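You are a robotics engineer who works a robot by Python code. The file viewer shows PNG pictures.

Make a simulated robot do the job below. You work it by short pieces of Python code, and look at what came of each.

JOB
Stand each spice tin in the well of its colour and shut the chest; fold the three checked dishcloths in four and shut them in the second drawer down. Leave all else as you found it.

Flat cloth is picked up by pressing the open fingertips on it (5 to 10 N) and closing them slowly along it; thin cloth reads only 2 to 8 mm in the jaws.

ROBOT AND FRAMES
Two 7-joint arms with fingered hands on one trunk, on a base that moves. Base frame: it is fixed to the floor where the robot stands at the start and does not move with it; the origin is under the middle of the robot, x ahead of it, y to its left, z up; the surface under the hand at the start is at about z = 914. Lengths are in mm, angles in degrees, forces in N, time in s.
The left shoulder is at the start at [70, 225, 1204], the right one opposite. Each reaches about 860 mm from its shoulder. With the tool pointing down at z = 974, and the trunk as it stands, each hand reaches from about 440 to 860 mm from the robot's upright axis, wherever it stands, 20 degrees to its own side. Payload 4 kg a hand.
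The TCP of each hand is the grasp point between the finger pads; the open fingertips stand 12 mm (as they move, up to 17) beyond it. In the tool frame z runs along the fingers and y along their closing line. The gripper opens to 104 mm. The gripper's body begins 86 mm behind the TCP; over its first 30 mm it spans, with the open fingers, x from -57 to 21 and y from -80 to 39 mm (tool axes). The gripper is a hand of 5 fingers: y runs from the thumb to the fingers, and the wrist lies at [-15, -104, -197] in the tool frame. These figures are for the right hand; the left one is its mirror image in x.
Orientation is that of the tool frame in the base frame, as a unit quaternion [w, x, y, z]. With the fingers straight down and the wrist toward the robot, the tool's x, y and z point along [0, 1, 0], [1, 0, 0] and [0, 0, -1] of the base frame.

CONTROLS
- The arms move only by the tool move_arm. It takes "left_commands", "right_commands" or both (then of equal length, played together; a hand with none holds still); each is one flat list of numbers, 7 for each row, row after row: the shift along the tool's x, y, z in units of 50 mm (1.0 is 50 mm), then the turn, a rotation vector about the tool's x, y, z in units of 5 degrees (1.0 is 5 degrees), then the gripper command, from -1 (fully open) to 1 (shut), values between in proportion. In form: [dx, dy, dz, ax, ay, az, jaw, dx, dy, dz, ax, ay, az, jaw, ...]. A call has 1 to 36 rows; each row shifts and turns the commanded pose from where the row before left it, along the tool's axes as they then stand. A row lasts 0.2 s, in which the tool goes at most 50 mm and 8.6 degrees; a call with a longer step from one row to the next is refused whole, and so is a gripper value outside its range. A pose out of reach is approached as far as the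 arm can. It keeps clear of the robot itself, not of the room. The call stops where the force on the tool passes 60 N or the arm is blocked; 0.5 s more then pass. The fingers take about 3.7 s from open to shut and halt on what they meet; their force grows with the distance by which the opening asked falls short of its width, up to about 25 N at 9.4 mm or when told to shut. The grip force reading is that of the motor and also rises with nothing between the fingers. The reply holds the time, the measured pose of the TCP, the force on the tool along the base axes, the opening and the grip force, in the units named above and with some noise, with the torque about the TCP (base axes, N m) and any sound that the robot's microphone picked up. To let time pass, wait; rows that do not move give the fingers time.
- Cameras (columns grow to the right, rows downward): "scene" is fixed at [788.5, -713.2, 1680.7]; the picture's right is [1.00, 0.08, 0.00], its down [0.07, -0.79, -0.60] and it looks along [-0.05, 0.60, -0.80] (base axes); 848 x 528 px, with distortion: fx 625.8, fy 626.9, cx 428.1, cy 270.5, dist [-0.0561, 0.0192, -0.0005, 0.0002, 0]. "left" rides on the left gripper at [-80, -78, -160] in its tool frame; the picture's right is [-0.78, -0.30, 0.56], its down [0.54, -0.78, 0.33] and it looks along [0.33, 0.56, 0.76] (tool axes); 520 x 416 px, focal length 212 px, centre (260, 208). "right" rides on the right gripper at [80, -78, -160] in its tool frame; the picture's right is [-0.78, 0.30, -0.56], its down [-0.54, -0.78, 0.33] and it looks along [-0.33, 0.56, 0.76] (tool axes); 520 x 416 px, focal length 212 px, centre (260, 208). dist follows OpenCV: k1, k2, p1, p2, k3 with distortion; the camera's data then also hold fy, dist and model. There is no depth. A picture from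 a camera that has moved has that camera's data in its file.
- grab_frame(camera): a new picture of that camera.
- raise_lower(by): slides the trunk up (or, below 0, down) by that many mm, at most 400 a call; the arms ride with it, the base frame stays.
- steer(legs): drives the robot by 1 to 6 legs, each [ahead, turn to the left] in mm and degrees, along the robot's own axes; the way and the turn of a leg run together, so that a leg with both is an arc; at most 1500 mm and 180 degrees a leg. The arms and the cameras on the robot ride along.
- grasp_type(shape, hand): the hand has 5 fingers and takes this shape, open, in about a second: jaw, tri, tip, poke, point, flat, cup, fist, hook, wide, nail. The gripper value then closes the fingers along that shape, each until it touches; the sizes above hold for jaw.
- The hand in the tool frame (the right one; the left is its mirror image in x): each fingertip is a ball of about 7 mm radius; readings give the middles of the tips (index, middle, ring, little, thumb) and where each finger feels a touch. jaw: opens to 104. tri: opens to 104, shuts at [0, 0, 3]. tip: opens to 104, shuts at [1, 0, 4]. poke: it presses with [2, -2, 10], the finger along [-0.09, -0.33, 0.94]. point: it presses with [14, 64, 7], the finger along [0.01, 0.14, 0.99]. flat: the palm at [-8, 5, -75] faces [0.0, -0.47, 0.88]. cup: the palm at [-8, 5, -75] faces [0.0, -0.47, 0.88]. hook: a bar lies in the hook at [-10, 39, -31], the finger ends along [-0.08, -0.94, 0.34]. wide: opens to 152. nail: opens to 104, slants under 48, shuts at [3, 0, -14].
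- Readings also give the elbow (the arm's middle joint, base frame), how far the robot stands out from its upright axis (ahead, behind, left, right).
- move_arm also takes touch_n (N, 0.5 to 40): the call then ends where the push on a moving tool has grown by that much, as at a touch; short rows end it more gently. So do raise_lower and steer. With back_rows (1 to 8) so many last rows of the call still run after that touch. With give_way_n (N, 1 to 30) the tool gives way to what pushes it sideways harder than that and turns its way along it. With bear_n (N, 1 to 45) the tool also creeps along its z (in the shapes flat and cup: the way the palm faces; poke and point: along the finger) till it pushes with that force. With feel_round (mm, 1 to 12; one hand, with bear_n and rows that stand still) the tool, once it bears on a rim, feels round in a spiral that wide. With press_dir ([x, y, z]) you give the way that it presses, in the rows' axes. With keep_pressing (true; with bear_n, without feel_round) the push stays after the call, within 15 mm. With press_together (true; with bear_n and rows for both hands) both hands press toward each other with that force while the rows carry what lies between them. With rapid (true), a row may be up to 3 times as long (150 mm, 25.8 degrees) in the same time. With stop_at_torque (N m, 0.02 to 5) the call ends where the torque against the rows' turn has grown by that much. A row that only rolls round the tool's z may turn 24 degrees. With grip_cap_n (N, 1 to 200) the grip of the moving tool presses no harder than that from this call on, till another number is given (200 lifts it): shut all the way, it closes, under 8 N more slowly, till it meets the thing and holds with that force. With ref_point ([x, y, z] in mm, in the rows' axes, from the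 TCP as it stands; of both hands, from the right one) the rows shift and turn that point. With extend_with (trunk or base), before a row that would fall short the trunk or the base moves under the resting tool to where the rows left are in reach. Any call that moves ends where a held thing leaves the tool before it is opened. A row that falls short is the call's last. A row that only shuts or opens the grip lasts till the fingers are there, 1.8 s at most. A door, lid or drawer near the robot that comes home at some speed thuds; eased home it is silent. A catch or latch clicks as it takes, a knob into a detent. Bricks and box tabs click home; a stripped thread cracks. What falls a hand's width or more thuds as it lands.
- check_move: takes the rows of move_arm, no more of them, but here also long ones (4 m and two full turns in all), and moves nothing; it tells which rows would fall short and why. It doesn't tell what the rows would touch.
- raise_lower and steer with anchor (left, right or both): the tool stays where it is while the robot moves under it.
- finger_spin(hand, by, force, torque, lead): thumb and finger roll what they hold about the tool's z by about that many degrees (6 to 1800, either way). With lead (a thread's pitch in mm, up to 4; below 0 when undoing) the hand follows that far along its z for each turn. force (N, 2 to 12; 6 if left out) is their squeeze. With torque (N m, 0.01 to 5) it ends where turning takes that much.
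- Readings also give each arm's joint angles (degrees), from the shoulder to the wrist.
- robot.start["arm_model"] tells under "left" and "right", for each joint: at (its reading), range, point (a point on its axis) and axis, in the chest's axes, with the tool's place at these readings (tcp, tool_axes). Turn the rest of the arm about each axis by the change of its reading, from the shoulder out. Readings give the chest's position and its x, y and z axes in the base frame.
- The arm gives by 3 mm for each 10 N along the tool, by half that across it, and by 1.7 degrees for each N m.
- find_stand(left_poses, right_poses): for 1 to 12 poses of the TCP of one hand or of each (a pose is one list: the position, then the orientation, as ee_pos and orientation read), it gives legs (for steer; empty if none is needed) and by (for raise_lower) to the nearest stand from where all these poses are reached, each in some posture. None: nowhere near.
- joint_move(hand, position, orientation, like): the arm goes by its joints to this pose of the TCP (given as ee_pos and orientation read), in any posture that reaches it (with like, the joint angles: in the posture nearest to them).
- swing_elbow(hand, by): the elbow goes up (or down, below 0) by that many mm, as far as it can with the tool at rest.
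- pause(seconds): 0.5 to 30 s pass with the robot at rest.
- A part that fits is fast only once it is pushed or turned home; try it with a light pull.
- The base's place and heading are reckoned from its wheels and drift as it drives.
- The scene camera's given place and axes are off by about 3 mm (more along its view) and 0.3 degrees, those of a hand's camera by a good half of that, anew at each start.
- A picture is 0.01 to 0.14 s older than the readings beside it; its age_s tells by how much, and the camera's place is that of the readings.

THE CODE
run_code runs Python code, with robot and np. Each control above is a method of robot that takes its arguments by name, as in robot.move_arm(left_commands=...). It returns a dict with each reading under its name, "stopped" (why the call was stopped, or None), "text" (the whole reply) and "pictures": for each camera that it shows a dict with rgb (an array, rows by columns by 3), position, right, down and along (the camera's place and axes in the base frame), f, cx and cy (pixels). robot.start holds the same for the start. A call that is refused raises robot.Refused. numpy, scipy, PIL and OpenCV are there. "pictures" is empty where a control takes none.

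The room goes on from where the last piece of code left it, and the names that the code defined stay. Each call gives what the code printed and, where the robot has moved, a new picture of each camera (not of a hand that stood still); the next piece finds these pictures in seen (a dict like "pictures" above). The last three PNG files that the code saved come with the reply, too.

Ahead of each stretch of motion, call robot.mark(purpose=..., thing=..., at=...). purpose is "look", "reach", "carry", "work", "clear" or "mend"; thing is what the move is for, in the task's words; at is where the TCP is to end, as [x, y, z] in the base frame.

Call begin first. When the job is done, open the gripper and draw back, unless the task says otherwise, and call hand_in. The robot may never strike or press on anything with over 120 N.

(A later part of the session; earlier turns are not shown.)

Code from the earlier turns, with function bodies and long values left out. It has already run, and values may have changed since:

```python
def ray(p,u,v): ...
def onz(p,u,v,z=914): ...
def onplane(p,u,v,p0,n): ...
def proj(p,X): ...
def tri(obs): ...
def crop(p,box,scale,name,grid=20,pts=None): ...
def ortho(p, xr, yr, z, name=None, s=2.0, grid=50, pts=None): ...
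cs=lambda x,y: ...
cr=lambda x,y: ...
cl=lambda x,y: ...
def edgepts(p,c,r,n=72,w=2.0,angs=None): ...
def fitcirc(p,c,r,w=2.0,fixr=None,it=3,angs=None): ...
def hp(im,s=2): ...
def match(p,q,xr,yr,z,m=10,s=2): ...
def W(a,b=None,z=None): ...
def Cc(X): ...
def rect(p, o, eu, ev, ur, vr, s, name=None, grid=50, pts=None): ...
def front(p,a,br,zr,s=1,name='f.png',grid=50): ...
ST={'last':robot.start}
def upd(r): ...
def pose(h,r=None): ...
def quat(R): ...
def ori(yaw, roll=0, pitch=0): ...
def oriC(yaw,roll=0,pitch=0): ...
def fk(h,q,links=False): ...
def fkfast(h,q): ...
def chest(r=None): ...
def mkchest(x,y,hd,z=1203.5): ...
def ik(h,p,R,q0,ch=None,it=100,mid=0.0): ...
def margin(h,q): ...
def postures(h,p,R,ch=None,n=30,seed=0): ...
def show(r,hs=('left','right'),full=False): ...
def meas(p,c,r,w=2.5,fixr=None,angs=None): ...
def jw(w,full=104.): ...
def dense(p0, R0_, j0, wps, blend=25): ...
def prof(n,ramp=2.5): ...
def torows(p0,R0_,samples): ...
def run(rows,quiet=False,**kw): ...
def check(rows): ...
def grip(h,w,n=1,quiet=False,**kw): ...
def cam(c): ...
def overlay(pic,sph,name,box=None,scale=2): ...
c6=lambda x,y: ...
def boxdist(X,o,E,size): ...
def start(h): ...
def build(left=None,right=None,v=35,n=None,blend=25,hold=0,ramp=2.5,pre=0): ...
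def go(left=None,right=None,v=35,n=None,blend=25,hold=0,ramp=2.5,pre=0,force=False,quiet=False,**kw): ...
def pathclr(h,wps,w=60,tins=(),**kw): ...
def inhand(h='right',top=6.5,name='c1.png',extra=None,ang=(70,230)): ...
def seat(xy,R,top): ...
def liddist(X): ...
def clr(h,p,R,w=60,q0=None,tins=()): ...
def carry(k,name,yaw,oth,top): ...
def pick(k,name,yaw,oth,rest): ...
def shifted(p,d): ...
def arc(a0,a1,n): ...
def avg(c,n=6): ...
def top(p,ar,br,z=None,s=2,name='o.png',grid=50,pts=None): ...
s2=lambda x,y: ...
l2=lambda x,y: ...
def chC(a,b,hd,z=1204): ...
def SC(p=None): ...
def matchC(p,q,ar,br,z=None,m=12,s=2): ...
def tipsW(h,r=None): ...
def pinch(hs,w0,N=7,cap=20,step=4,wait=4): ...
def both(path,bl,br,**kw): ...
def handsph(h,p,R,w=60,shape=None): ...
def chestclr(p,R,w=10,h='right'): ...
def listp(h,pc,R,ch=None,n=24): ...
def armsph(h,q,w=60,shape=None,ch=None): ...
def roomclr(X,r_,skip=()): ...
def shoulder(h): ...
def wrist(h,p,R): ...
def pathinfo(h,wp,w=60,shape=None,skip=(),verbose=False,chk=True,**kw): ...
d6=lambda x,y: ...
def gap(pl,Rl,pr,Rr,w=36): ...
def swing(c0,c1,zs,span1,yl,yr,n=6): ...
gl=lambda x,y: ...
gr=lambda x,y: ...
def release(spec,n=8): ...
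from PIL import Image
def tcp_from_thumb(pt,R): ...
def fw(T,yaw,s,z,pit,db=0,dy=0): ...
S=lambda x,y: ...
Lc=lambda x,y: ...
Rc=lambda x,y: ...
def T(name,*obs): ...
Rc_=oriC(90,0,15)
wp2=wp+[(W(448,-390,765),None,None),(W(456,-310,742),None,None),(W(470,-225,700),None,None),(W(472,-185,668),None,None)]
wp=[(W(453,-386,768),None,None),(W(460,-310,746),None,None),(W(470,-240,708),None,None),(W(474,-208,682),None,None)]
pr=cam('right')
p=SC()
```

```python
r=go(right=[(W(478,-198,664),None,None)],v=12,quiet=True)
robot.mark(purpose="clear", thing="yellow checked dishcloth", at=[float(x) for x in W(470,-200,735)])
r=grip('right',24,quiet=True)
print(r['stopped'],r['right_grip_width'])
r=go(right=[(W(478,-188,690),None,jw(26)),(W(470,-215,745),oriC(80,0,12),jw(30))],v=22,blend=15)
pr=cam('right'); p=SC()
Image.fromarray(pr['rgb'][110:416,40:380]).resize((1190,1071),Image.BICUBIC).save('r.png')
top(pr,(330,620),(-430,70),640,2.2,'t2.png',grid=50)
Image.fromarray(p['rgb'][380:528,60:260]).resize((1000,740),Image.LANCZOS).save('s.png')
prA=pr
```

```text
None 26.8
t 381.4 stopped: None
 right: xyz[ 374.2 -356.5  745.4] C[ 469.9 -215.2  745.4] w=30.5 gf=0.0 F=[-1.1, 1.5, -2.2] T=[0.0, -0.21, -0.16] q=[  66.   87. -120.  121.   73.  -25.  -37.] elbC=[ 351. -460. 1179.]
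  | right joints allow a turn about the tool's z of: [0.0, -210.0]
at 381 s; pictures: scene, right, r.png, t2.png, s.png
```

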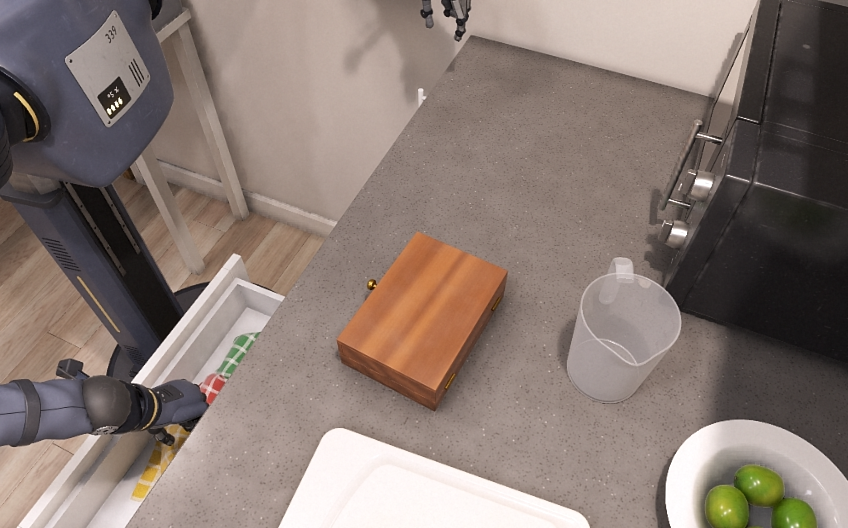

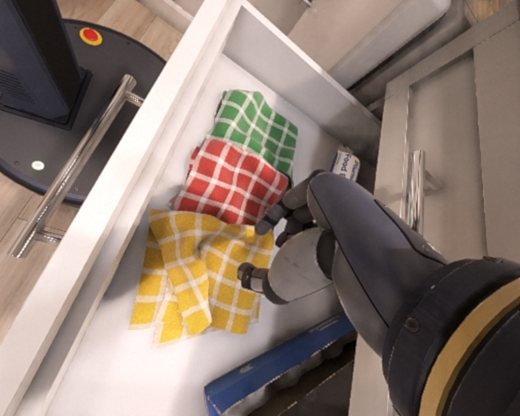

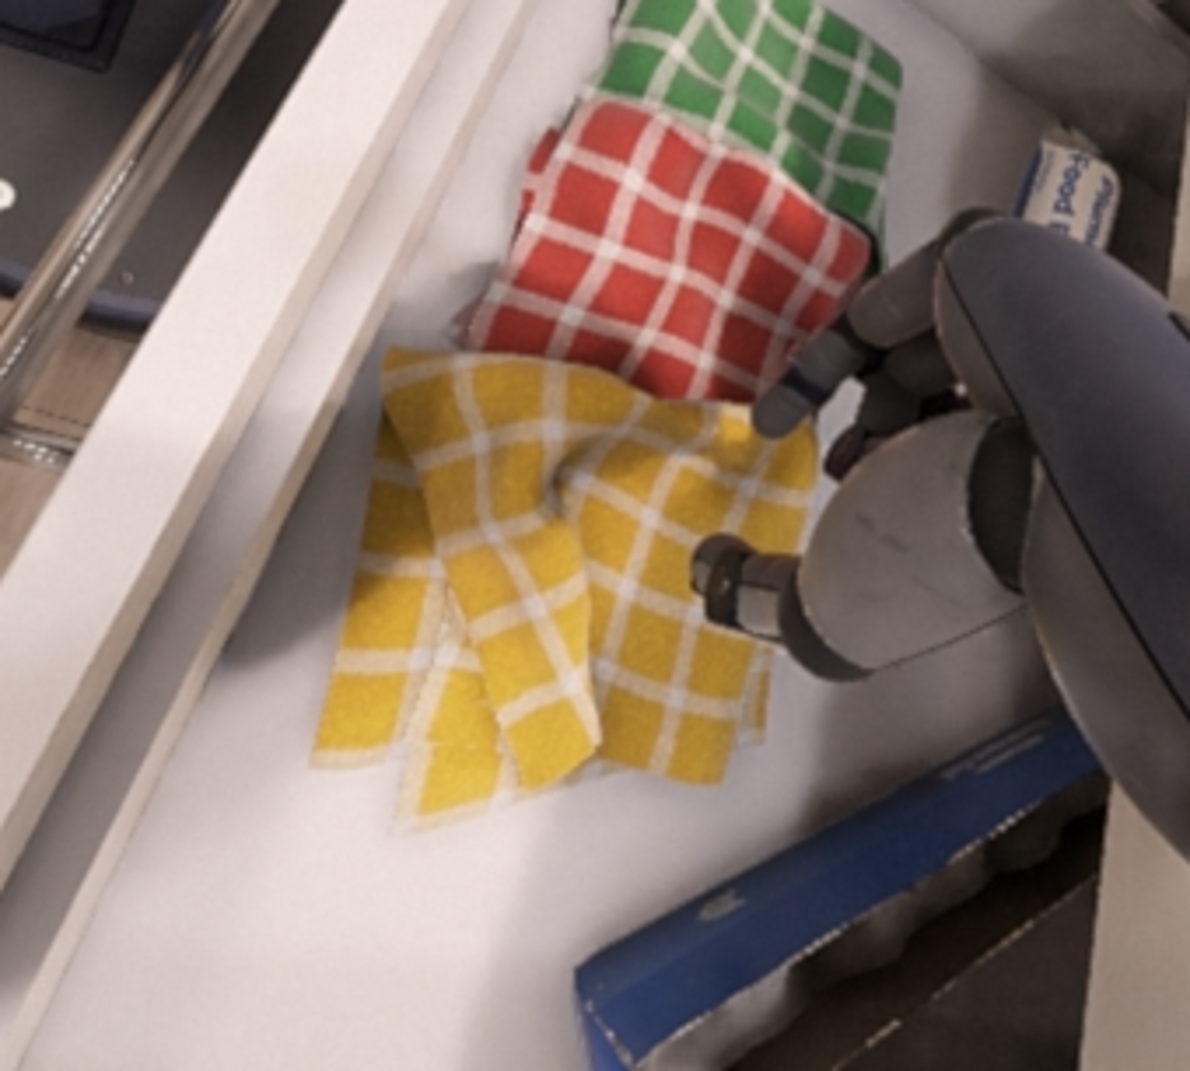

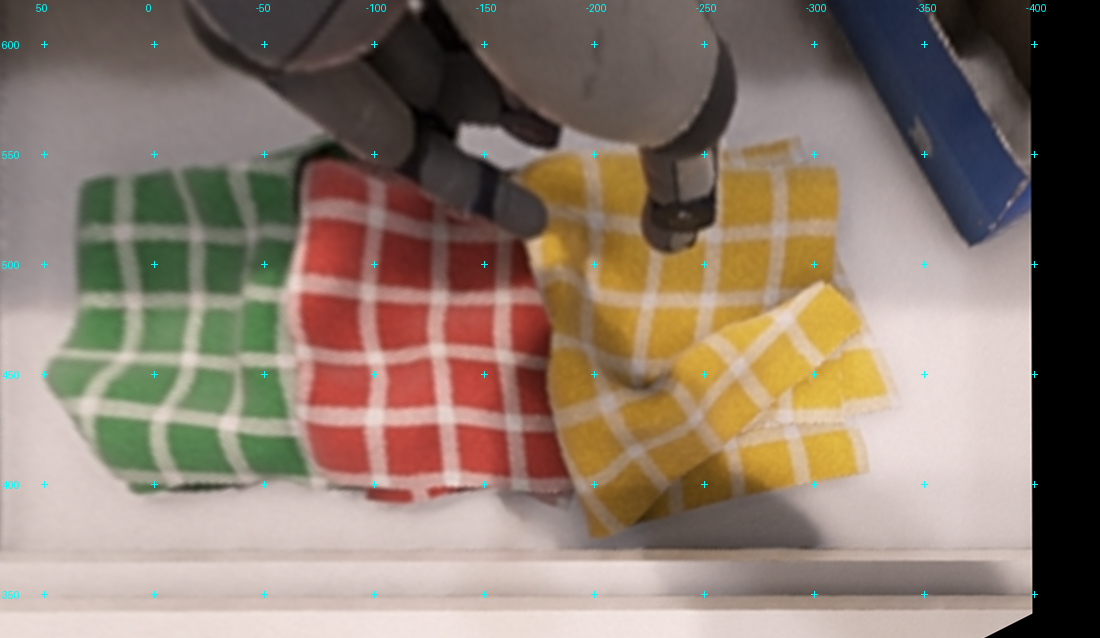

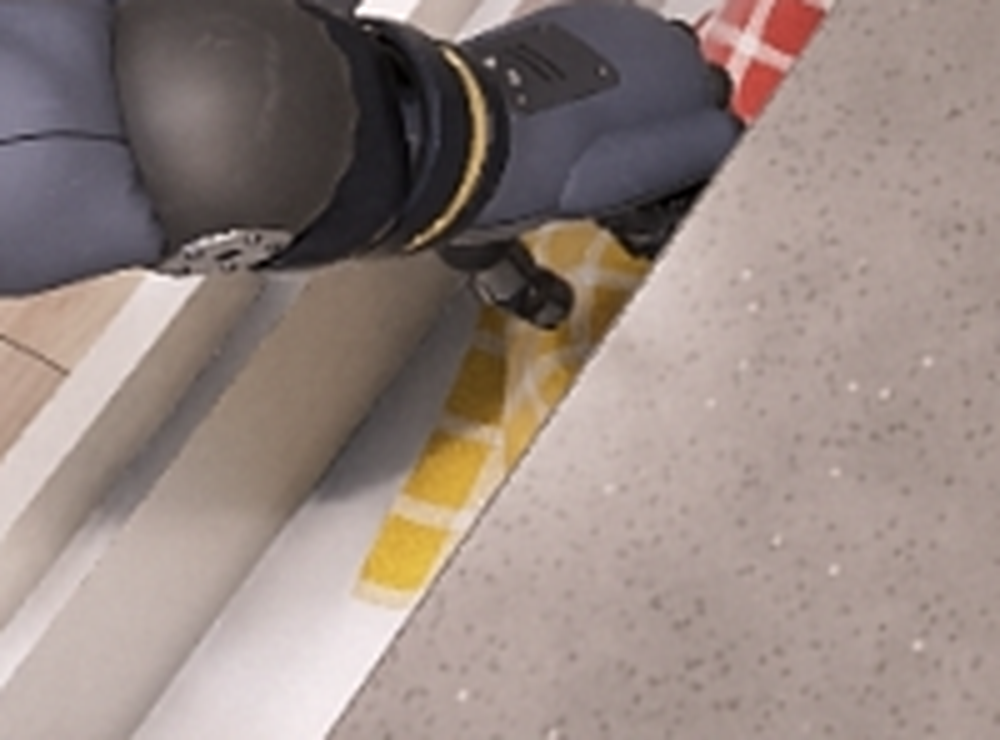

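```python
print(robot.start['arm_model']['right'].keys() if isinstance(robot.start['arm_model']['right'],dict) else '')
am=robot.start['arm_model']['right']
try:
    print([j['range'] for j in am['joints']])
except Exception as e: print(am)
for yaw,pit in ((40,10),(35,0),(50,10)):
    R_=oriC(yaw,0,pit)
    wq=[(W(474,-283,725),R_,jw(30)),(W(474,-283,700),R_,jw(30))]
    print(yaw,pit,pathinfo('right',wq,w=30,shape='tip',v=22,blend=15))
    wq+=[(W(474,-283,652),R_,None),(W(455,-295,680),R_,None),(W(428,-303,665),R_,None)]
    print('  ',pathinfo('right',wq,w=30,shape='tip',v=22,blend=5,verbose=(yaw==40)))
```

```text
dict_keys(['at', 'range', 'point', 'axis', 'slides', 'tcp', 'tool_axes'])
{'at': [-17.25, 126.25, 14.32, 122.73, 83.84, -41.36, 57.69], 'range': [[-66.0, 170.0], [-23.0, 147.0], [-147.0, 147.0], [2.0, 144.0], [-164.0, 164.0], [-115.0, 115.0], [-172.0, 172.0]], 'point': [[69.8, -154.9, 0.1], [69.8, -224.9, 0.1], [87.1, -304.7, 56.0], [147.3, -488.1, 184.6], [233.7, -444.6, 154.6], [388.3, -326.8, 73.1], [421.4, -326.7, 29.2]], 'axis': [[0.0, -1.0, 0.0001], [-0.9551, 0.0, 0.2964], [0.1753, -0.8064, 0.5648], [-0.0046, 0.573, 0.8195], [0.7334, 0.5591, -0.3868], [0.6754, -0.5343, 0.5084], [0.6017, 0.0007, -0.7987]], 'slides': [False, False, False, False, False, False, False], 'tcp': [492.7, -311.6, -124.1], 'tool_axes': [[-0.0006, 1.0, 0.0004], [1.0, 0.0006, -0.0001], [-0.0001, 0.0004, -1.0]]}
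40 10 (14, 349, 389, {'counter': 63, 'cab': 67, 'fridge': 298, 'handles': 37, 'front2': 71, 'bar2': 140, 'sideL': 247, 'sideR': 124, 'inner': 67, 'chest': 230}, True)
[ 470. -217.  745.] 0 [  62.   87. -117.  121.   73.  -25.  -36.] [ 348. -460. 1179.] {'counter': 63, 'cab': 72, 'fridge': 298, 'handles': 42, 'front2': 96, 'bar2': 161, 'sideL': 247, 'sideR': 191, 'inner': 90, 'chest': 230}
[ 470. -222.  743.] 0 [  59.   88. -114.  121.   71.  -23.  -33.] [ 344. -461. 1181.] {'counter': 64, 'cab': 71, 'fridge': 302, 'handles': 41, 'front2': 95, 'bar2': 159, 'sideL': 251, 'sideR': 186, 'inner': 88, 'chest': 233}
[ 471. -229.  741.] 0 [  56.   89. -111.  120.   69.  -21.  -29.] [ 339. -463. 1183.] {'counter': 66, 'cab': 70, 'fridge': 309, 'handles': 40, 'front2': 94, 'bar2': 158, 'sideL': 258, 'sideR': 180, 'inner': 87, 'chest': 238}
[ 471. -235.  739.] 0 [  53.   89. -109.  120.   67.  -20.  -24.] [ 335. -464. 1185.] {'counter': 68, 'cab': 69, 'fridge': 315, 'handles': 39, 'front2': 92, 'bar2': 156, 'sideL': 265, 'sideR': 174, 'inner': 85, 'chest': 244}
[ 471. -242.  737.] 0 [  50.   90. -107.  120.   63.  -18.  -18.] [ 332. -465. 1187.] {'counter': 70, 'cab': 68, 'fridge': 322, 'handles': 38, 'front2': 89, 'bar2': 154, 'sideL': 272, 'sideR': 168, 'inner': 83, 'chest': 250}
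[ 472. -248.  735.] 0 [  47.   91. -106.  119.   59.  -16.  -11.] [ 329. -465. 1189.] {'counter': 73, 'cab': 67, 'fridge': 329, 'handles': 37, 'front2': 87, 'bar2': 153, 'sideL': 279, 'sideR': 162, 'inner': 82, 'chest': 256}
[ 472. -255.  734.] 0 [  45.   91. -104.  119.   53.  -14.   -3.] [ 327. -466. 1191.] {'counter': 74, 'cab': 67, 'fridge': 337, 'handles': 37, 'front2': 85, 'bar2': 151, 'sideL': 287, 'sideR': 156, 'inner': 80, 'chest': 263}
[ 473. -261.  732.] 0 [  43.   92. -103.  118.   46.  -13.    7.] [ 325. -466. 1193.] {'counter': 76, 'cab': 67, 'fridge': 344, 'handles': 37, 'front2': 83, 'bar2': 149, 'sideL': 294, 'sideR': 150, 'inner': 79, 'chest': 270}
[ 473. -268.  730.] 0 [  41.   92. -103.  118.   38.  -12.   19.] [ 324. -467. 1195.] {'counter': 78, 'cab': 67, 'fridge': 352, 'handles': 37, 'front2': 81, 'bar2': 148, 'sideL': 302, 'sideR': 145, 'inner': 78, 'chest': 276}
[ 473. -274.  728.] 0 [  41.   92. -103.  117.   28.  -11.   31.] [ 322. -467. 1196.] {'counter': 80, 'cab': 68, 'fridge': 361, 'handles': 38, 'front2': 79, 'bar2': 147, 'sideL': 310, 'sideR': 140, 'inner': 77, 'chest': 281}
[ 474. -281.  726.] 0 [  40.   93. -104.  117.   18.  -11.   44.] [ 321. -467. 1197.] {'counter': 83, 'cab': 69, 'fridge': 369, 'handles': 41, 'front2': 77, 'bar2': 146, 'sideL': 319, 'sideR': 134, 'inner': 76, 'chest': 287}
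[ 474. -283.  710.] 0 [  40.   90. -105.  114.    6.  -11.   57.] [ 329. -465. 1187.] {'counter': 90, 'cab': 69, 'fridge': 372, 'handles': 46, 'front2': 74, 'bar2': 142, 'sideL': 320, 'sideR': 127, 'inner': 72, 'chest': 294}
[ 474. -283.  689.] 0 [  36.   87. -103.  111.   -6.  -10.   70.] [ 339. -462. 1171.] {'counter': 97, 'cab': 69, 'fridge': 372, 'handles': 56, 'front2': 67, 'bar2': 136, 'sideL': 319, 'sideR': 121, 'inner': 63, 'chest': 303}
[ 474. -283.  667.] 0 [ 30.  84. -99. 107. -15. -10.  78.] [ 346. -458. 1154.] {'counter': 104, 'cab': 69, 'fridge': 372, 'handles': 69, 'front2': 64, 'bar2': 129, 'sideL': 319, 'sideR': 117, 'inner': 59, 'chest': 314}
[ 471. -285.  657.] 0 [ 24.  82. -94. 105. -21. -10.  83.] [ 346. -457. 1145.] {'counter': 112, 'cab': 72, 'fridge': 374, 'handles': 78, 'front2': 61, 'bar2': 125, 'sideL': 321, 'sideR': 110, 'inner': 52, 'chest': 323}
[ 459. -292.  673.] 0 [ 20.  86. -91. 108. -24. -10.  86.] [ 336. -462. 1163.] {'counter': 116, 'cab': 83, 'fridge': 382, 'handles': 78, 'front2': 50, 'bar2': 119, 'sideL': 328, 'sideR': 110, 'inner': 46, 'chest': 326}
[ 444. -298.  674.] 0 [ 14.  87. -87. 109. -37. -11.  98.] [ 331. -463. 1169.] {'counter': 130, 'cab': 99, 'fridge': 391, 'handles': 92, 'front2': 35, 'bar2': 107, 'sideL': 334, 'sideR': 104, 'inner': 31, 'chest': 340}
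[ 432. -302.  667.] 0 [ 10.  87. -85. 108. -47. -12. 107.] [ 330. -463. 1166.] {'counter': 144, 'cab': 110, 'fridge': 396, 'handles': 106, 'front2': 23, 'bar2': 96, 'sideL': 337, 'sideR': 100, 'inner': 19, 'chest': 352}
[ 428. -303.  665.] 0 [  8.  87. -83. 108. -50. -12. 110.] [ 329. -463. 1164.] {'counter': 148, 'cab': 115, 'fridge': 398, 'handles': 111, 'front2': 18, 'bar2': 92, 'sideL': 339, 'sideR': 98, 'inner': 14, 'chest': 357}
   (19, 349, 422, {'counter': 63, 'cab': 67, 'fridge': 298, 'handles': 37, 'front2': 18, 'bar2': 92, 'sideL': 247, 'sideR': 98, 'inner': 14, 'chest': 230}, True)
35 0 (15, 349, 396, {'counter': 63, 'cab': 71, 'fridge': 298, 'handles': 41, 'front2': 57, 'bar2': 131, 'sideL': 247, 'sideR': 117, 'inner': 58, 'chest': 230}, True)
   (21, 349, 430, {'counter': 63, 'cab': 71, 'fridge': 298, 'handles': 41, 'front2': 6, 'bar2': 85, 'sideL': 247, 'sideR': 87, 'inner': 7, 'chest': 230}, True)
50 10 (11, 350, 397, {'counter': 63, 'cab': 66, 'fridge': 299, 'handles': 37, 'front2': 75, 'bar2': 143, 'sideL': 247, 'sideR': 120, 'inner': 71, 'chest': 230}, True)
   (17, 350, 428, {'counter': 63, 'cab': 66, 'fridge': 299, 'handles': 37, 'front2': 23, 'bar2': 98, 'sideL': 247, 'sideR': 94, 'inner': 19, 'chest': 230}, True)
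at 381 s; pictures: scene
```

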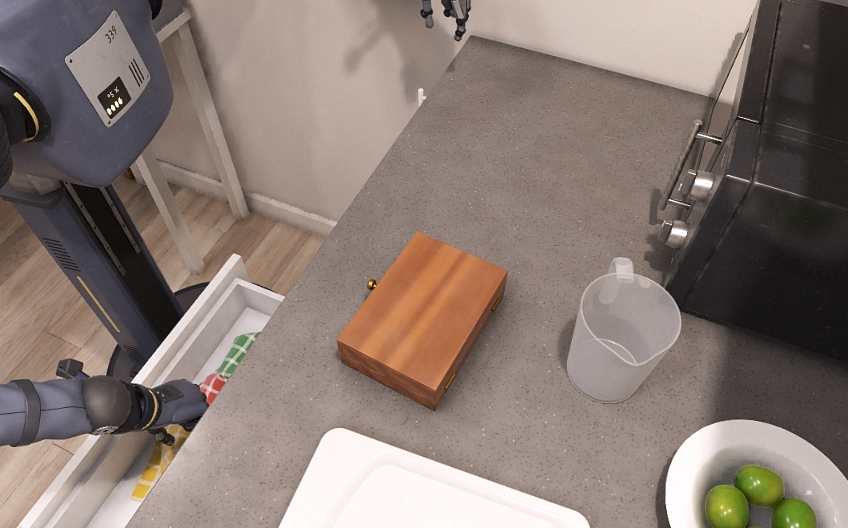

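```python
robot.mark(purpose="mend", thing="yellow checked dishcloth", at=[float(x) for x in W(474,-283,655)])
R_=oriC(40,0,12)
r=go(right=[(W(472,-275,722),oriC(45,0,12),jw(34)),(W(473,-283,700),R_,jw(34))],v=18,blend=15)
prB=cam('right'); p=SC()
Image.fromarray(prB['rgb'][150:380,110:360]).resize((1125,1035),Image.BICUBIC).save('r.png')
top(prA,(390,560),(-360,-200),650,6,'t1.png',grid=20)
top(prB,(390,560),(-360,-200),650,6,'t2.png',grid=20)
print(Cc(prA['position']),Cc(prB['position']),[Cc(t).round(1) for t in tipsW('right')][::4])
```

```text
t 384.8 stopped: None
 right: xyz[ 354.9 -421.   699.5] C[ 472.6 -282.5  699.5] w=34.2 gf=0.1 F=[-0.9, 1.3, -1.5] T=[0.01, -0.18, -0.17] q=[  58.   88. -124.  113.   12.  -12.   52.] elbC=[ 339. -463. 1180.]
  | right joints allow a turn about the tool's z of: [150.0, 0.0]
[ 383.8 -243.6  918.6] [ 389.3 -249.9  873.3] [array([ 489.7, -267.7,  690.5]), array([ 454.1, -299.4,  700.8])]
at 385 s; pictures: scene, right, r.png, t1.png, t2.png
```

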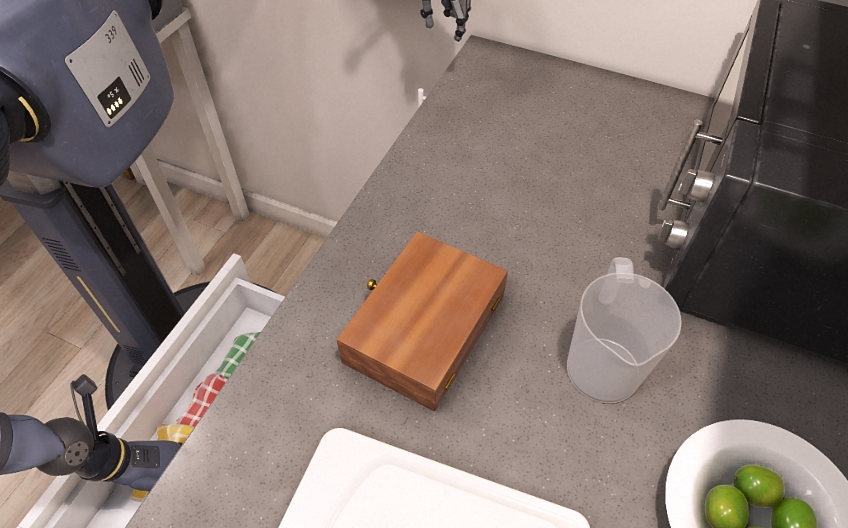

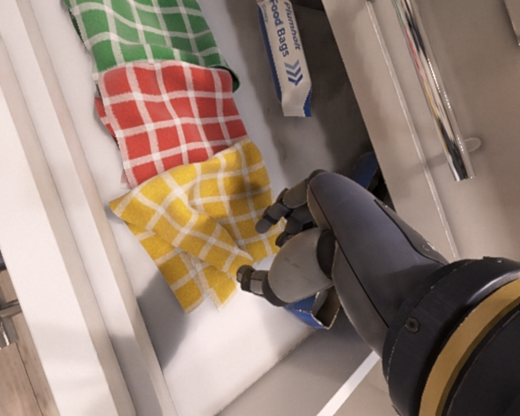

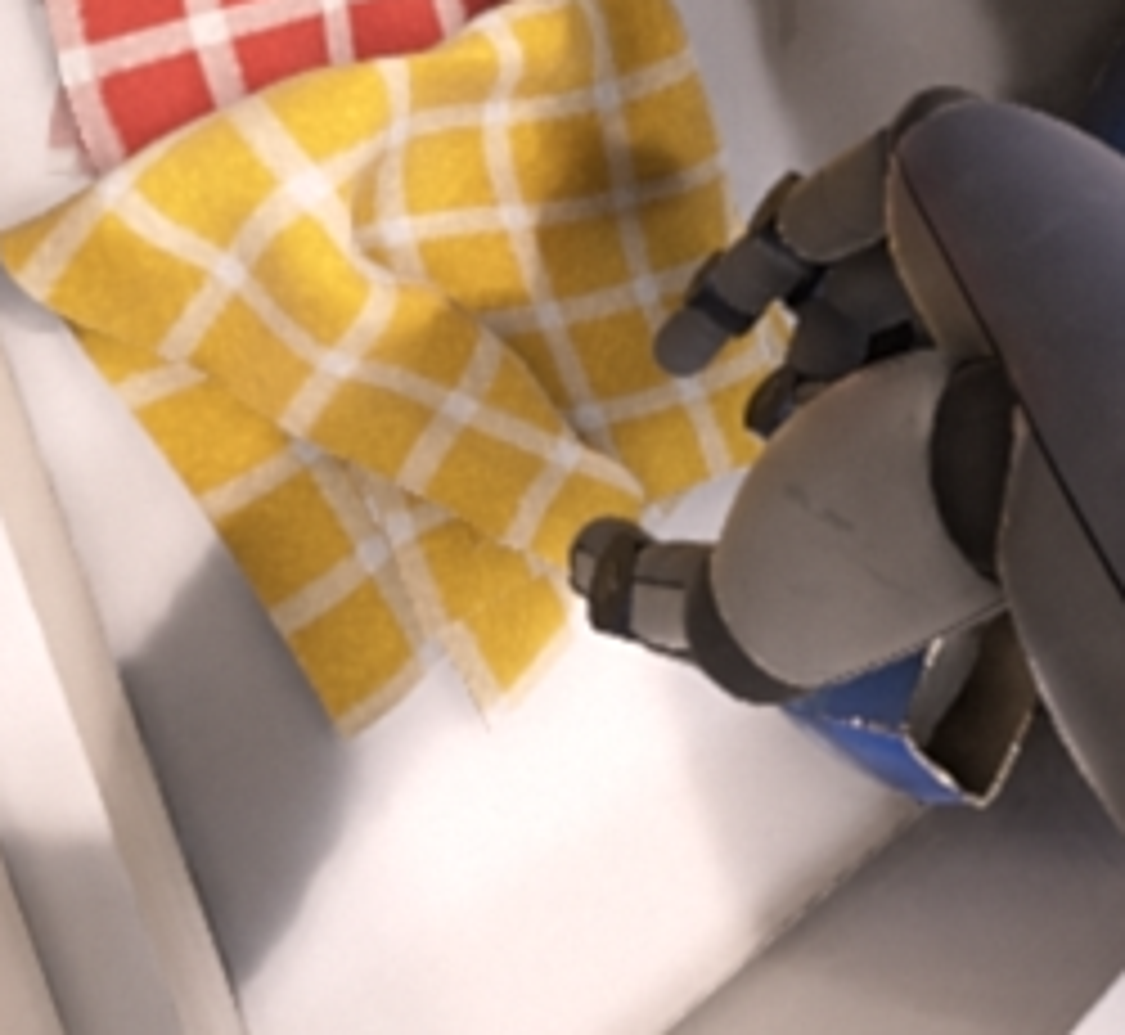

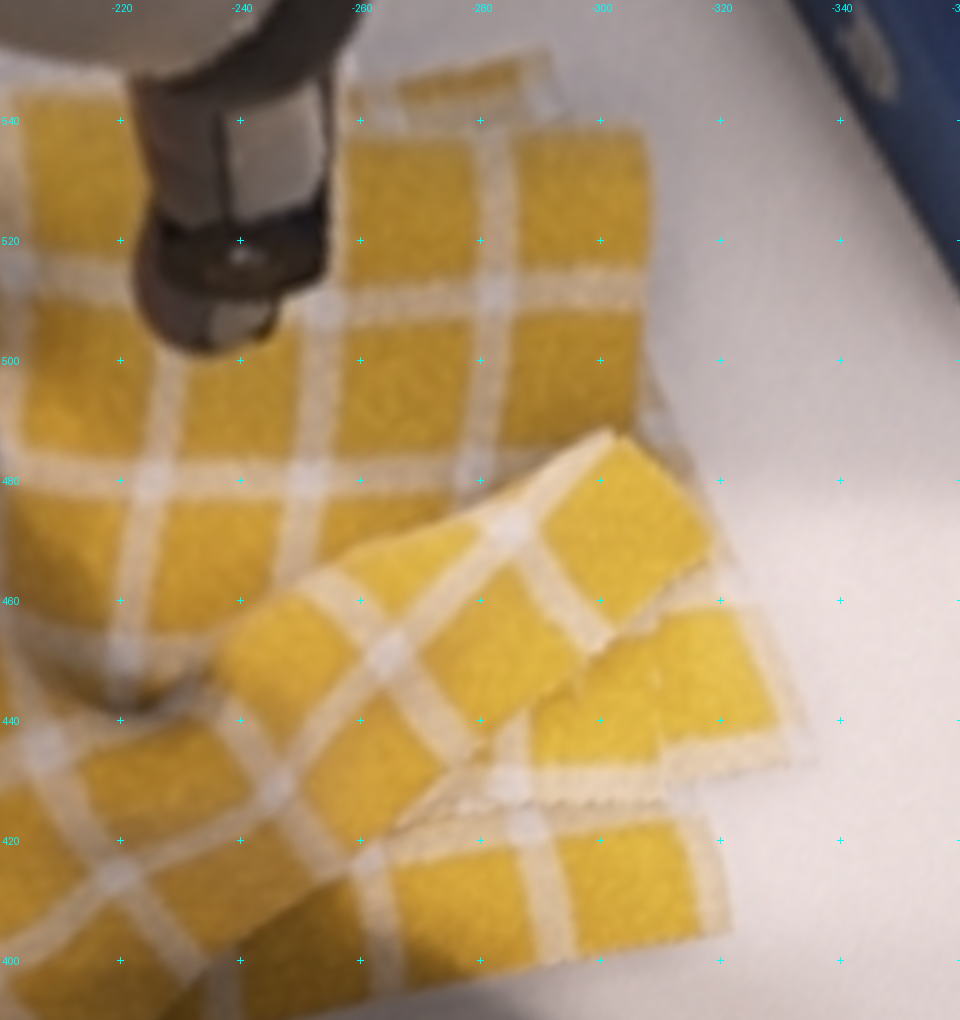

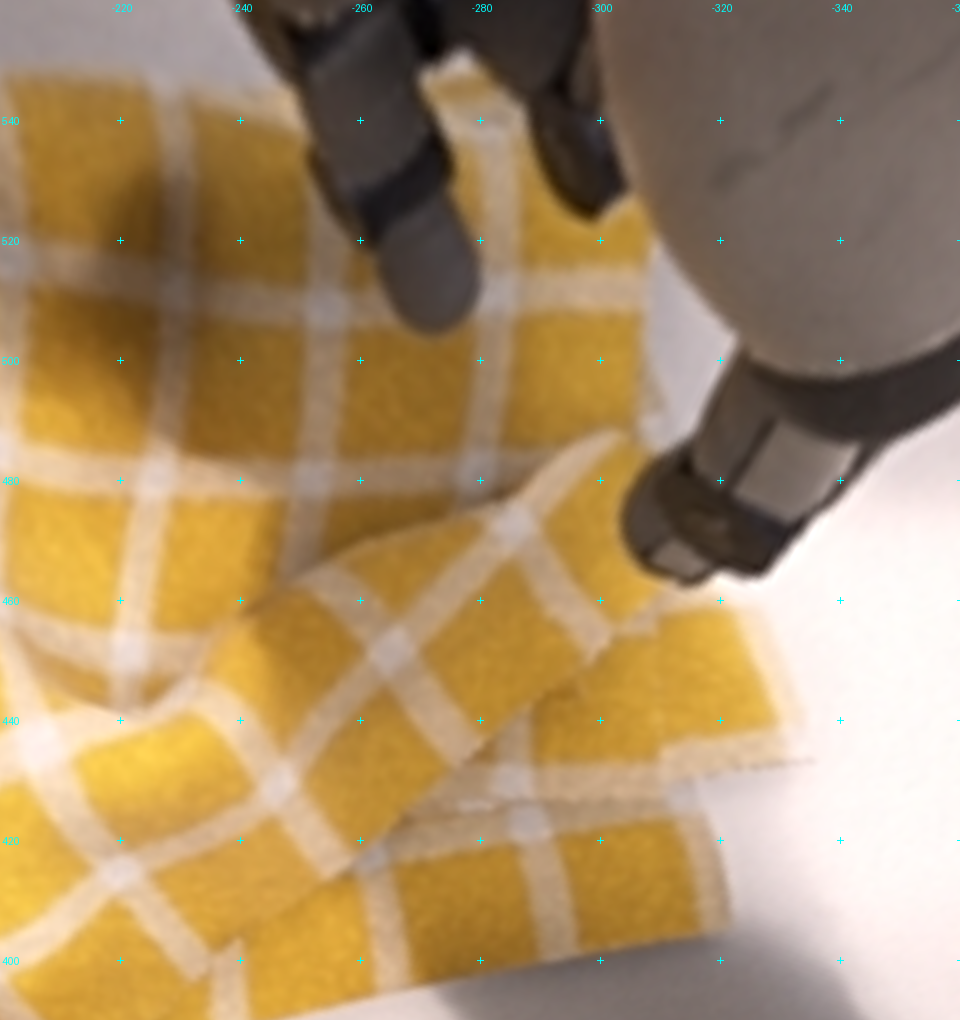

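```python
Rt=oriC(42,0,-3.5)
THt=np.array([0,-22.3,2.8])   # opening 28
tgt=W(457.5,-299.5,651)-Rt@THt; print(Cc(tgt), Cc(tgt+Rt@np.array([0,19.7,4.0])))
wq=[(tgt+[0,0,18],Rt,jw(28)),(tgt,Rt,jw(28))]
print(pathinfo('right',wq,w=28,shape='tip',v=14,blend=8))
low=tgt+[0,0,-7]; low2=low+Rt@np.array([0,-14,0])
print(pathinfo('right',wq+[(low,Rt,None)],w=28,shape='tip',v=14,blend=8))
print(pathinfo('right',wq+[(low2,Rt,None)],w=4,shape='tip',v=14,blend=8)); print(Cc(low2))
print(pathinfo('right',wq+[(low2,Rt,None),(W(456,-294,668),oriC(38,0,6),None),(W(432,-300,668),oriC(28,0,20),None)],w=4,shape='tip',v=14,blend=8,verbose=True))
```

```text
[ 473.9 -284.7  655.2] [ 488.7 -271.4  652.4]
(10, 390, 447, {'counter': 91, 'cab': 68, 'fridge': 371, 'handles': 50, 'front2': 47, 'bar2': 116, 'sideL': 319, 'sideR': 88, 'inner': 40, 'chest': 299}, True)
(10, 390, 453, {'counter': 91, 'cab': 68, 'fridge': 371, 'handles': 51, 'front2': 43, 'bar2': 114, 'sideL': 319, 'sideR': 83, 'inner': 39, 'chest': 299}, True)
(11, 390, 455, {'counter': 91, 'cab': 68, 'fridge': 376, 'handles': 50, 'front2': 34, 'bar2': 108, 'sideL': 322, 'sideR': 75, 'inner': 29, 'chest': 299}, True)
[ 463.5 -294.1  647.3]
[ 473. -283.  698.] 0 [  54.   88. -120.  112.    7.  -11.   57.] [ 338. -463. 1179.] {'counter': 91, 'cab': 68, 'fridge': 376, 'handles': 50, 'front2': 71, 'bar2': 143, 'sideL': 322, 'sideR': 125, 'inner': 70, 'chest': 299}
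[ 473. -283.  695.] 0 [  47.   88. -114.  111.   -9.   -9.   72.] [ 337. -463. 1177.] {'counter': 96, 'cab': 70, 'fridge': 377, 'handles': 53, 'front2': 68, 'bar2': 141, 'sideL': 323, 'sideR': 123, 'inner': 68, 'chest': 302}
[ 473. -283.  691.] 0 [  37.   88. -106.  110.  -36.   -9.   98.] [ 337. -463. 1175.] {'counter': 102, 'cab': 72, 'fridge': 378, 'handles': 58, 'front2': 64, 'bar2': 138, 'sideL': 324, 'sideR': 120, 'inner': 66, 'chest': 306}
[ 473. -284.  687.] 0 [  29.   87. -100.  108.  -62.  -10.  123.] [ 336. -462. 1171.] {'counter': 109, 'cab': 75, 'fridge': 379, 'handles': 62, 'front2': 61, 'bar2': 135, 'sideL': 325, 'sideR': 117, 'inner': 63, 'chest': 311}
[ 473. -284.  683.] 0 [ 25.  87. -97. 107. -80. -12. 140.] [ 336. -462. 1167.] {'counter': 116, 'cab': 77, 'fridge': 380, 'handles': 66, 'front2': 57, 'bar2': 133, 'sideL': 326, 'sideR': 113, 'inner': 58, 'chest': 315}
[ 474. -284.  678.] 0 [ 22.  86. -95. 105. -91. -16. 150.] [ 336. -461. 1162.] {'counter': 122, 'cab': 79, 'fridge': 382, 'handles': 71, 'front2': 55, 'bar2': 128, 'sideL': 327, 'sideR': 108, 'inner': 52, 'chest': 320}
[ 474. -285.  674.] 0 [ 20.  85. -95. 103. -98. -19. 157.] [ 336. -461. 1157.] {'counter': 130, 'cab': 82, 'fridge': 383, 'handles': 76, 'front2': 53, 'bar2': 124, 'sideL': 329, 'sideR': 102, 'inner': 47, 'chest': 325}
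[ 474. -285.  663.] 0 [  18.   83.  -94.  100. -100.  -21.  159.] [ 338. -458. 1147.] {'counter': 136, 'cab': 82, 'fridge': 383, 'handles': 83, 'front2': 52, 'bar2': 119, 'sideL': 329, 'sideR': 93, 'inner': 42, 'chest': 331}
[ 470. -288.  652.] 0 [  17.   82.  -94.   98. -102.  -22.  160.] [ 339. -457. 1138.] {'counter': 145, 'cab': 86, 'fridge': 387, 'handles': 94, 'front2': 43, 'bar2': 113, 'sideL': 332, 'sideR': 83, 'inner': 36, 'chest': 341}
[ 463. -294.  649.] 0 [  16.   82.  -94.   98. -103.  -23.  161.] [ 338. -457. 1138.] {'counter': 152, 'cab': 92, 'fridge': 393, 'handles': 102, 'front2': 36, 'bar2': 108, 'sideL': 338, 'sideR': 78, 'inner': 30, 'chest': 349}
[ 461. -294.  653.] 0 [ 15.  83. -92. 100. -96. -20. 155.] [ 336. -459. 1144.] {'counter': 147, 'cab': 92, 'fridge': 393, 'handles': 99, 'front2': 42, 'bar2': 109, 'sideL': 338, 'sideR': 86, 'inner': 30, 'chest': 346}
[ 459. -294.  658.] 0 [ 14.  84. -89. 102. -87. -17. 147.] [ 334. -460. 1150.] {'counter': 142, 'cab': 92, 'fridge': 393, 'handles': 95, 'front2': 41, 'bar2': 111, 'sideL': 337, 'sideR': 92, 'inner': 32, 'chest': 342}
[ 458. -294.  663.] 0 [ 13.  85. -87. 104. -75. -14. 135.] [ 333. -461. 1155.] {'counter': 136, 'cab': 92, 'fridge': 392, 'handles': 92, 'front2': 41, 'bar2': 113, 'sideL': 336, 'sideR': 98, 'inner': 35, 'chest': 339}
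[ 456. -294.  667.] 0 [ 13.  86. -87. 106. -59. -13. 121.] [ 333. -462. 1159.] {'counter': 132, 'cab': 92, 'fridge': 392, 'handles': 90, 'front2': 41, 'bar2': 115, 'sideL': 336, 'sideR': 103, 'inner': 38, 'chest': 336}
[ 452. -295.  668.] 0 [ 14.  86. -87. 107. -46. -13. 109.] [ 333. -462. 1161.] {'counter': 131, 'cab': 94, 'fridge': 393, 'handles': 91, 'front2': 39, 'bar2': 113, 'sideL': 337, 'sideR': 104, 'inner': 38, 'chest': 336}
[ 449. -296.  668.] 0 [ 15.  86. -88. 108. -33. -13.  98.] [ 334. -462. 1161.] {'counter': 130, 'cab': 95, 'fridge': 394, 'handles': 93, 'front2': 38, 'bar2': 110, 'sideL': 338, 'sideR': 103, 'inner': 37, 'chest': 337}
[ 445. -297.  668.] 0 [ 17.  86. -89. 109. -21. -14.  88.] [ 334. -462. 1161.] {'counter': 129, 'cab': 97, 'fridge': 396, 'handles': 95, 'front2': 36, 'bar2': 108, 'sideL': 339, 'sideR': 103, 'inner': 36, 'chest': 338}
[ 442. -298.  668.] 0 [ 18.  86. -90. 110. -11. -16.  80.] [ 335. -462. 1161.] {'counter': 128, 'cab': 99, 'fridge': 397, 'handles': 97, 'front2': 35, 'bar2': 106, 'sideL': 337, 'sideR': 102, 'inner': 34, 'chest': 339}
[ 438. -298.  668.] 0 [ 18.  86. -90. 110.  -2. -17.  73.] [ 336. -461. 1161.] {'counter': 127, 'cab': 100, 'fridge': 392, 'handles': 99, 'front2': 33, 'bar2': 104, 'sideL': 334, 'sideR': 102, 'inner': 31, 'chest': 340}
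[ 435. -299.  668.] 0 [ 19.  86. -89. 111.   5. -19.  68.] [ 336. -461. 1160.] {'counter': 125, 'cab': 102, 'fridge': 386, 'handles': 101, 'front2': 32, 'bar2': 102, 'sideL': 330, 'sideR': 101, 'inner': 29, 'chest': 342}
[ 433. -300.  668.] 0 [ 18.  85. -89. 111.   9. -21.  65.] [ 336. -461. 1160.] {'counter': 125, 'cab': 103, 'fridge': 383, 'handles': 102, 'front2': 31, 'bar2': 100, 'sideL': 328, 'sideR': 101, 'inner': 27, 'chest': 342}
[ 432. -300.  668.] 0 [ 17.  85. -88. 111.  10. -21.  63.] [ 336. -461. 1159.] {'counter': 124, 'cab': 104, 'fridge': 382, 'handles': 102, 'front2': 31, 'bar2': 100, 'sideL': 327, 'sideR': 100, 'inner': 27, 'chest': 343}
(22, 390, 452, {'counter': 91, 'cab': 68, 'fridge': 376, 'handles': 50, 'front2': 31, 'bar2': 100, 'sideL': 322, 'sideR': 78, 'inner': 27, 'chest': 299}, True)
at 385 s; pictures: scene
```

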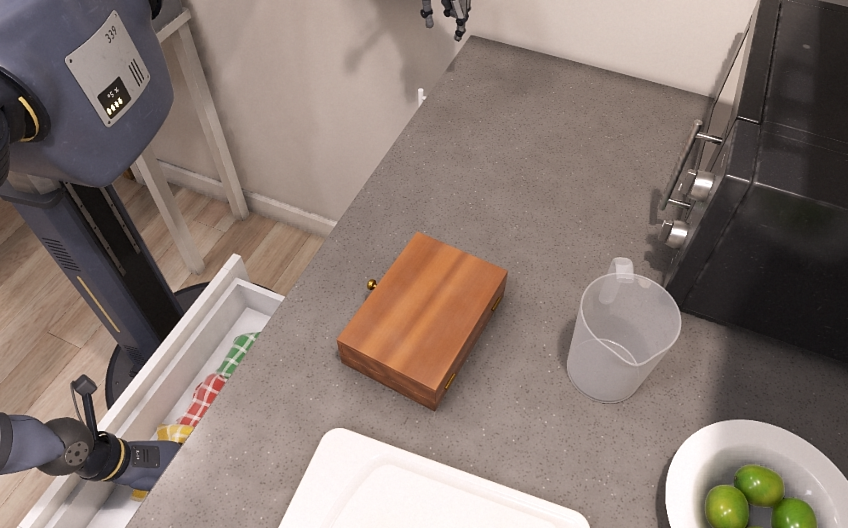

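```python
for roll in (-20,-12,12,20):
    Rt=oriC(42,roll,-3.5)
    tg=W(457.5,-299.5,645)-Rt@THt
    rows,sam=build(right=[(tg+[0,0,18],Rt,jw(28)),(tg,Rt,jw(28))],v=14,blend=8)
    q=np.array(ST['last']['right_joint angles']); qs=[]
    for p_,R_,_ in sam['right']:
        q,err,pts=ik('right',p_,R_,q,it=12,mid=1.0); qs.append(q)
    qs=np.array(qs); X,r_,_,_=armsph('right',q,28,'tip')
    print(roll,q.round(),qs[:,4].min().round(),qs[:,4].max().round(),np.abs(qs[:,5]).min().round(),Cc(wrist('right',tg,Rt)).round(),{k:v for k,v in roomclr(X,r_,()).items() if k in('front2','inner','sideR','cab','handles')},check(rows))
```

```text
-20 [  9.  78. -90. 105. -66. -39. 108.] -66.0 6.0 12.0 [ 352. -324.  833.] {'cab': 101, 'handles': 97, 'front2': 16, 'sideR': 112, 'inner': 23} True
-12 [ 12.  80. -91. 103. -74. -31. 123.] -74.0 6.0 12.0 [ 370. -343.  838.] {'cab': 95, 'handles': 93, 'front2': 28, 'sideR': 102, 'inner': 30} True
12 [-40.  64. -12.  90. -42.  25.  89.] -56.0 10.0 0.0 [ 424. -403.  832.] {'cab': 71, 'handles': 95, 'front2': 58, 'sideR': 63, 'inner': 49} True
20 [  7.  77. -76.  83.  12.  30.  56.] 3.0 14.0 0.0 [ 441. -422.  823.] {'cab': 65, 'handles': 97, 'front2': 67, 'sideR': 48, 'inner': 56} True
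at 385 s; pictures: scene
```

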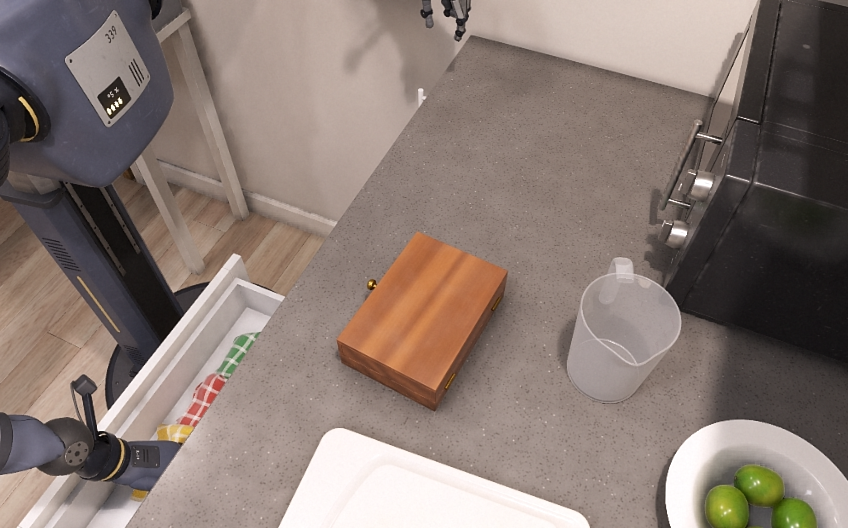

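```python
Rt=oriC(42,-10,-3.5)
tg=W(457.5,-299.5,651)-Rt@THt
r=go(right=[(tg+[0,0,18],Rt,jw(28)),(tg,Rt,jw(28))],v=14,blend=8)
print([Cc(t).round(1) for t in tipsW('right')][::4])
pr=cam('right')
Image.fromarray(pr['rgb'][150:380,110:360]).resize((1125,1035),Image.BICUBIC).save('r.png')
top(pr,(390,560),(-360,-200),643,6,'t2.png',grid=20)
top(prB,(390,560),(-360,-200),643,6,'t1.png',grid=20); print(Cc(pr['position']))
```

```text
t 387.3 stopped: None
 right: xyz[ 355.4 -423.4  655.2] C[ 473.9 -284.6  655.2] w=27.5 gf=0.1 F=[-1.7, 1.1, -1.6] T=[-0.03, -0.37, -0.16] q=[  36.   80. -118.  104.  -74.  -33.  128.] elbC=[ 356. -452. 1137.]
  | right joints allow a turn about the tool's z of: [210.0, -20.0]
[array([ 489.5, -270.9,  652.7]), array([ 457.7, -300.2,  651.1])]
[ 338.  -262.9  793.7]
at 387 s; pictures: scene, right, r.png, t2.png, t1.png
```

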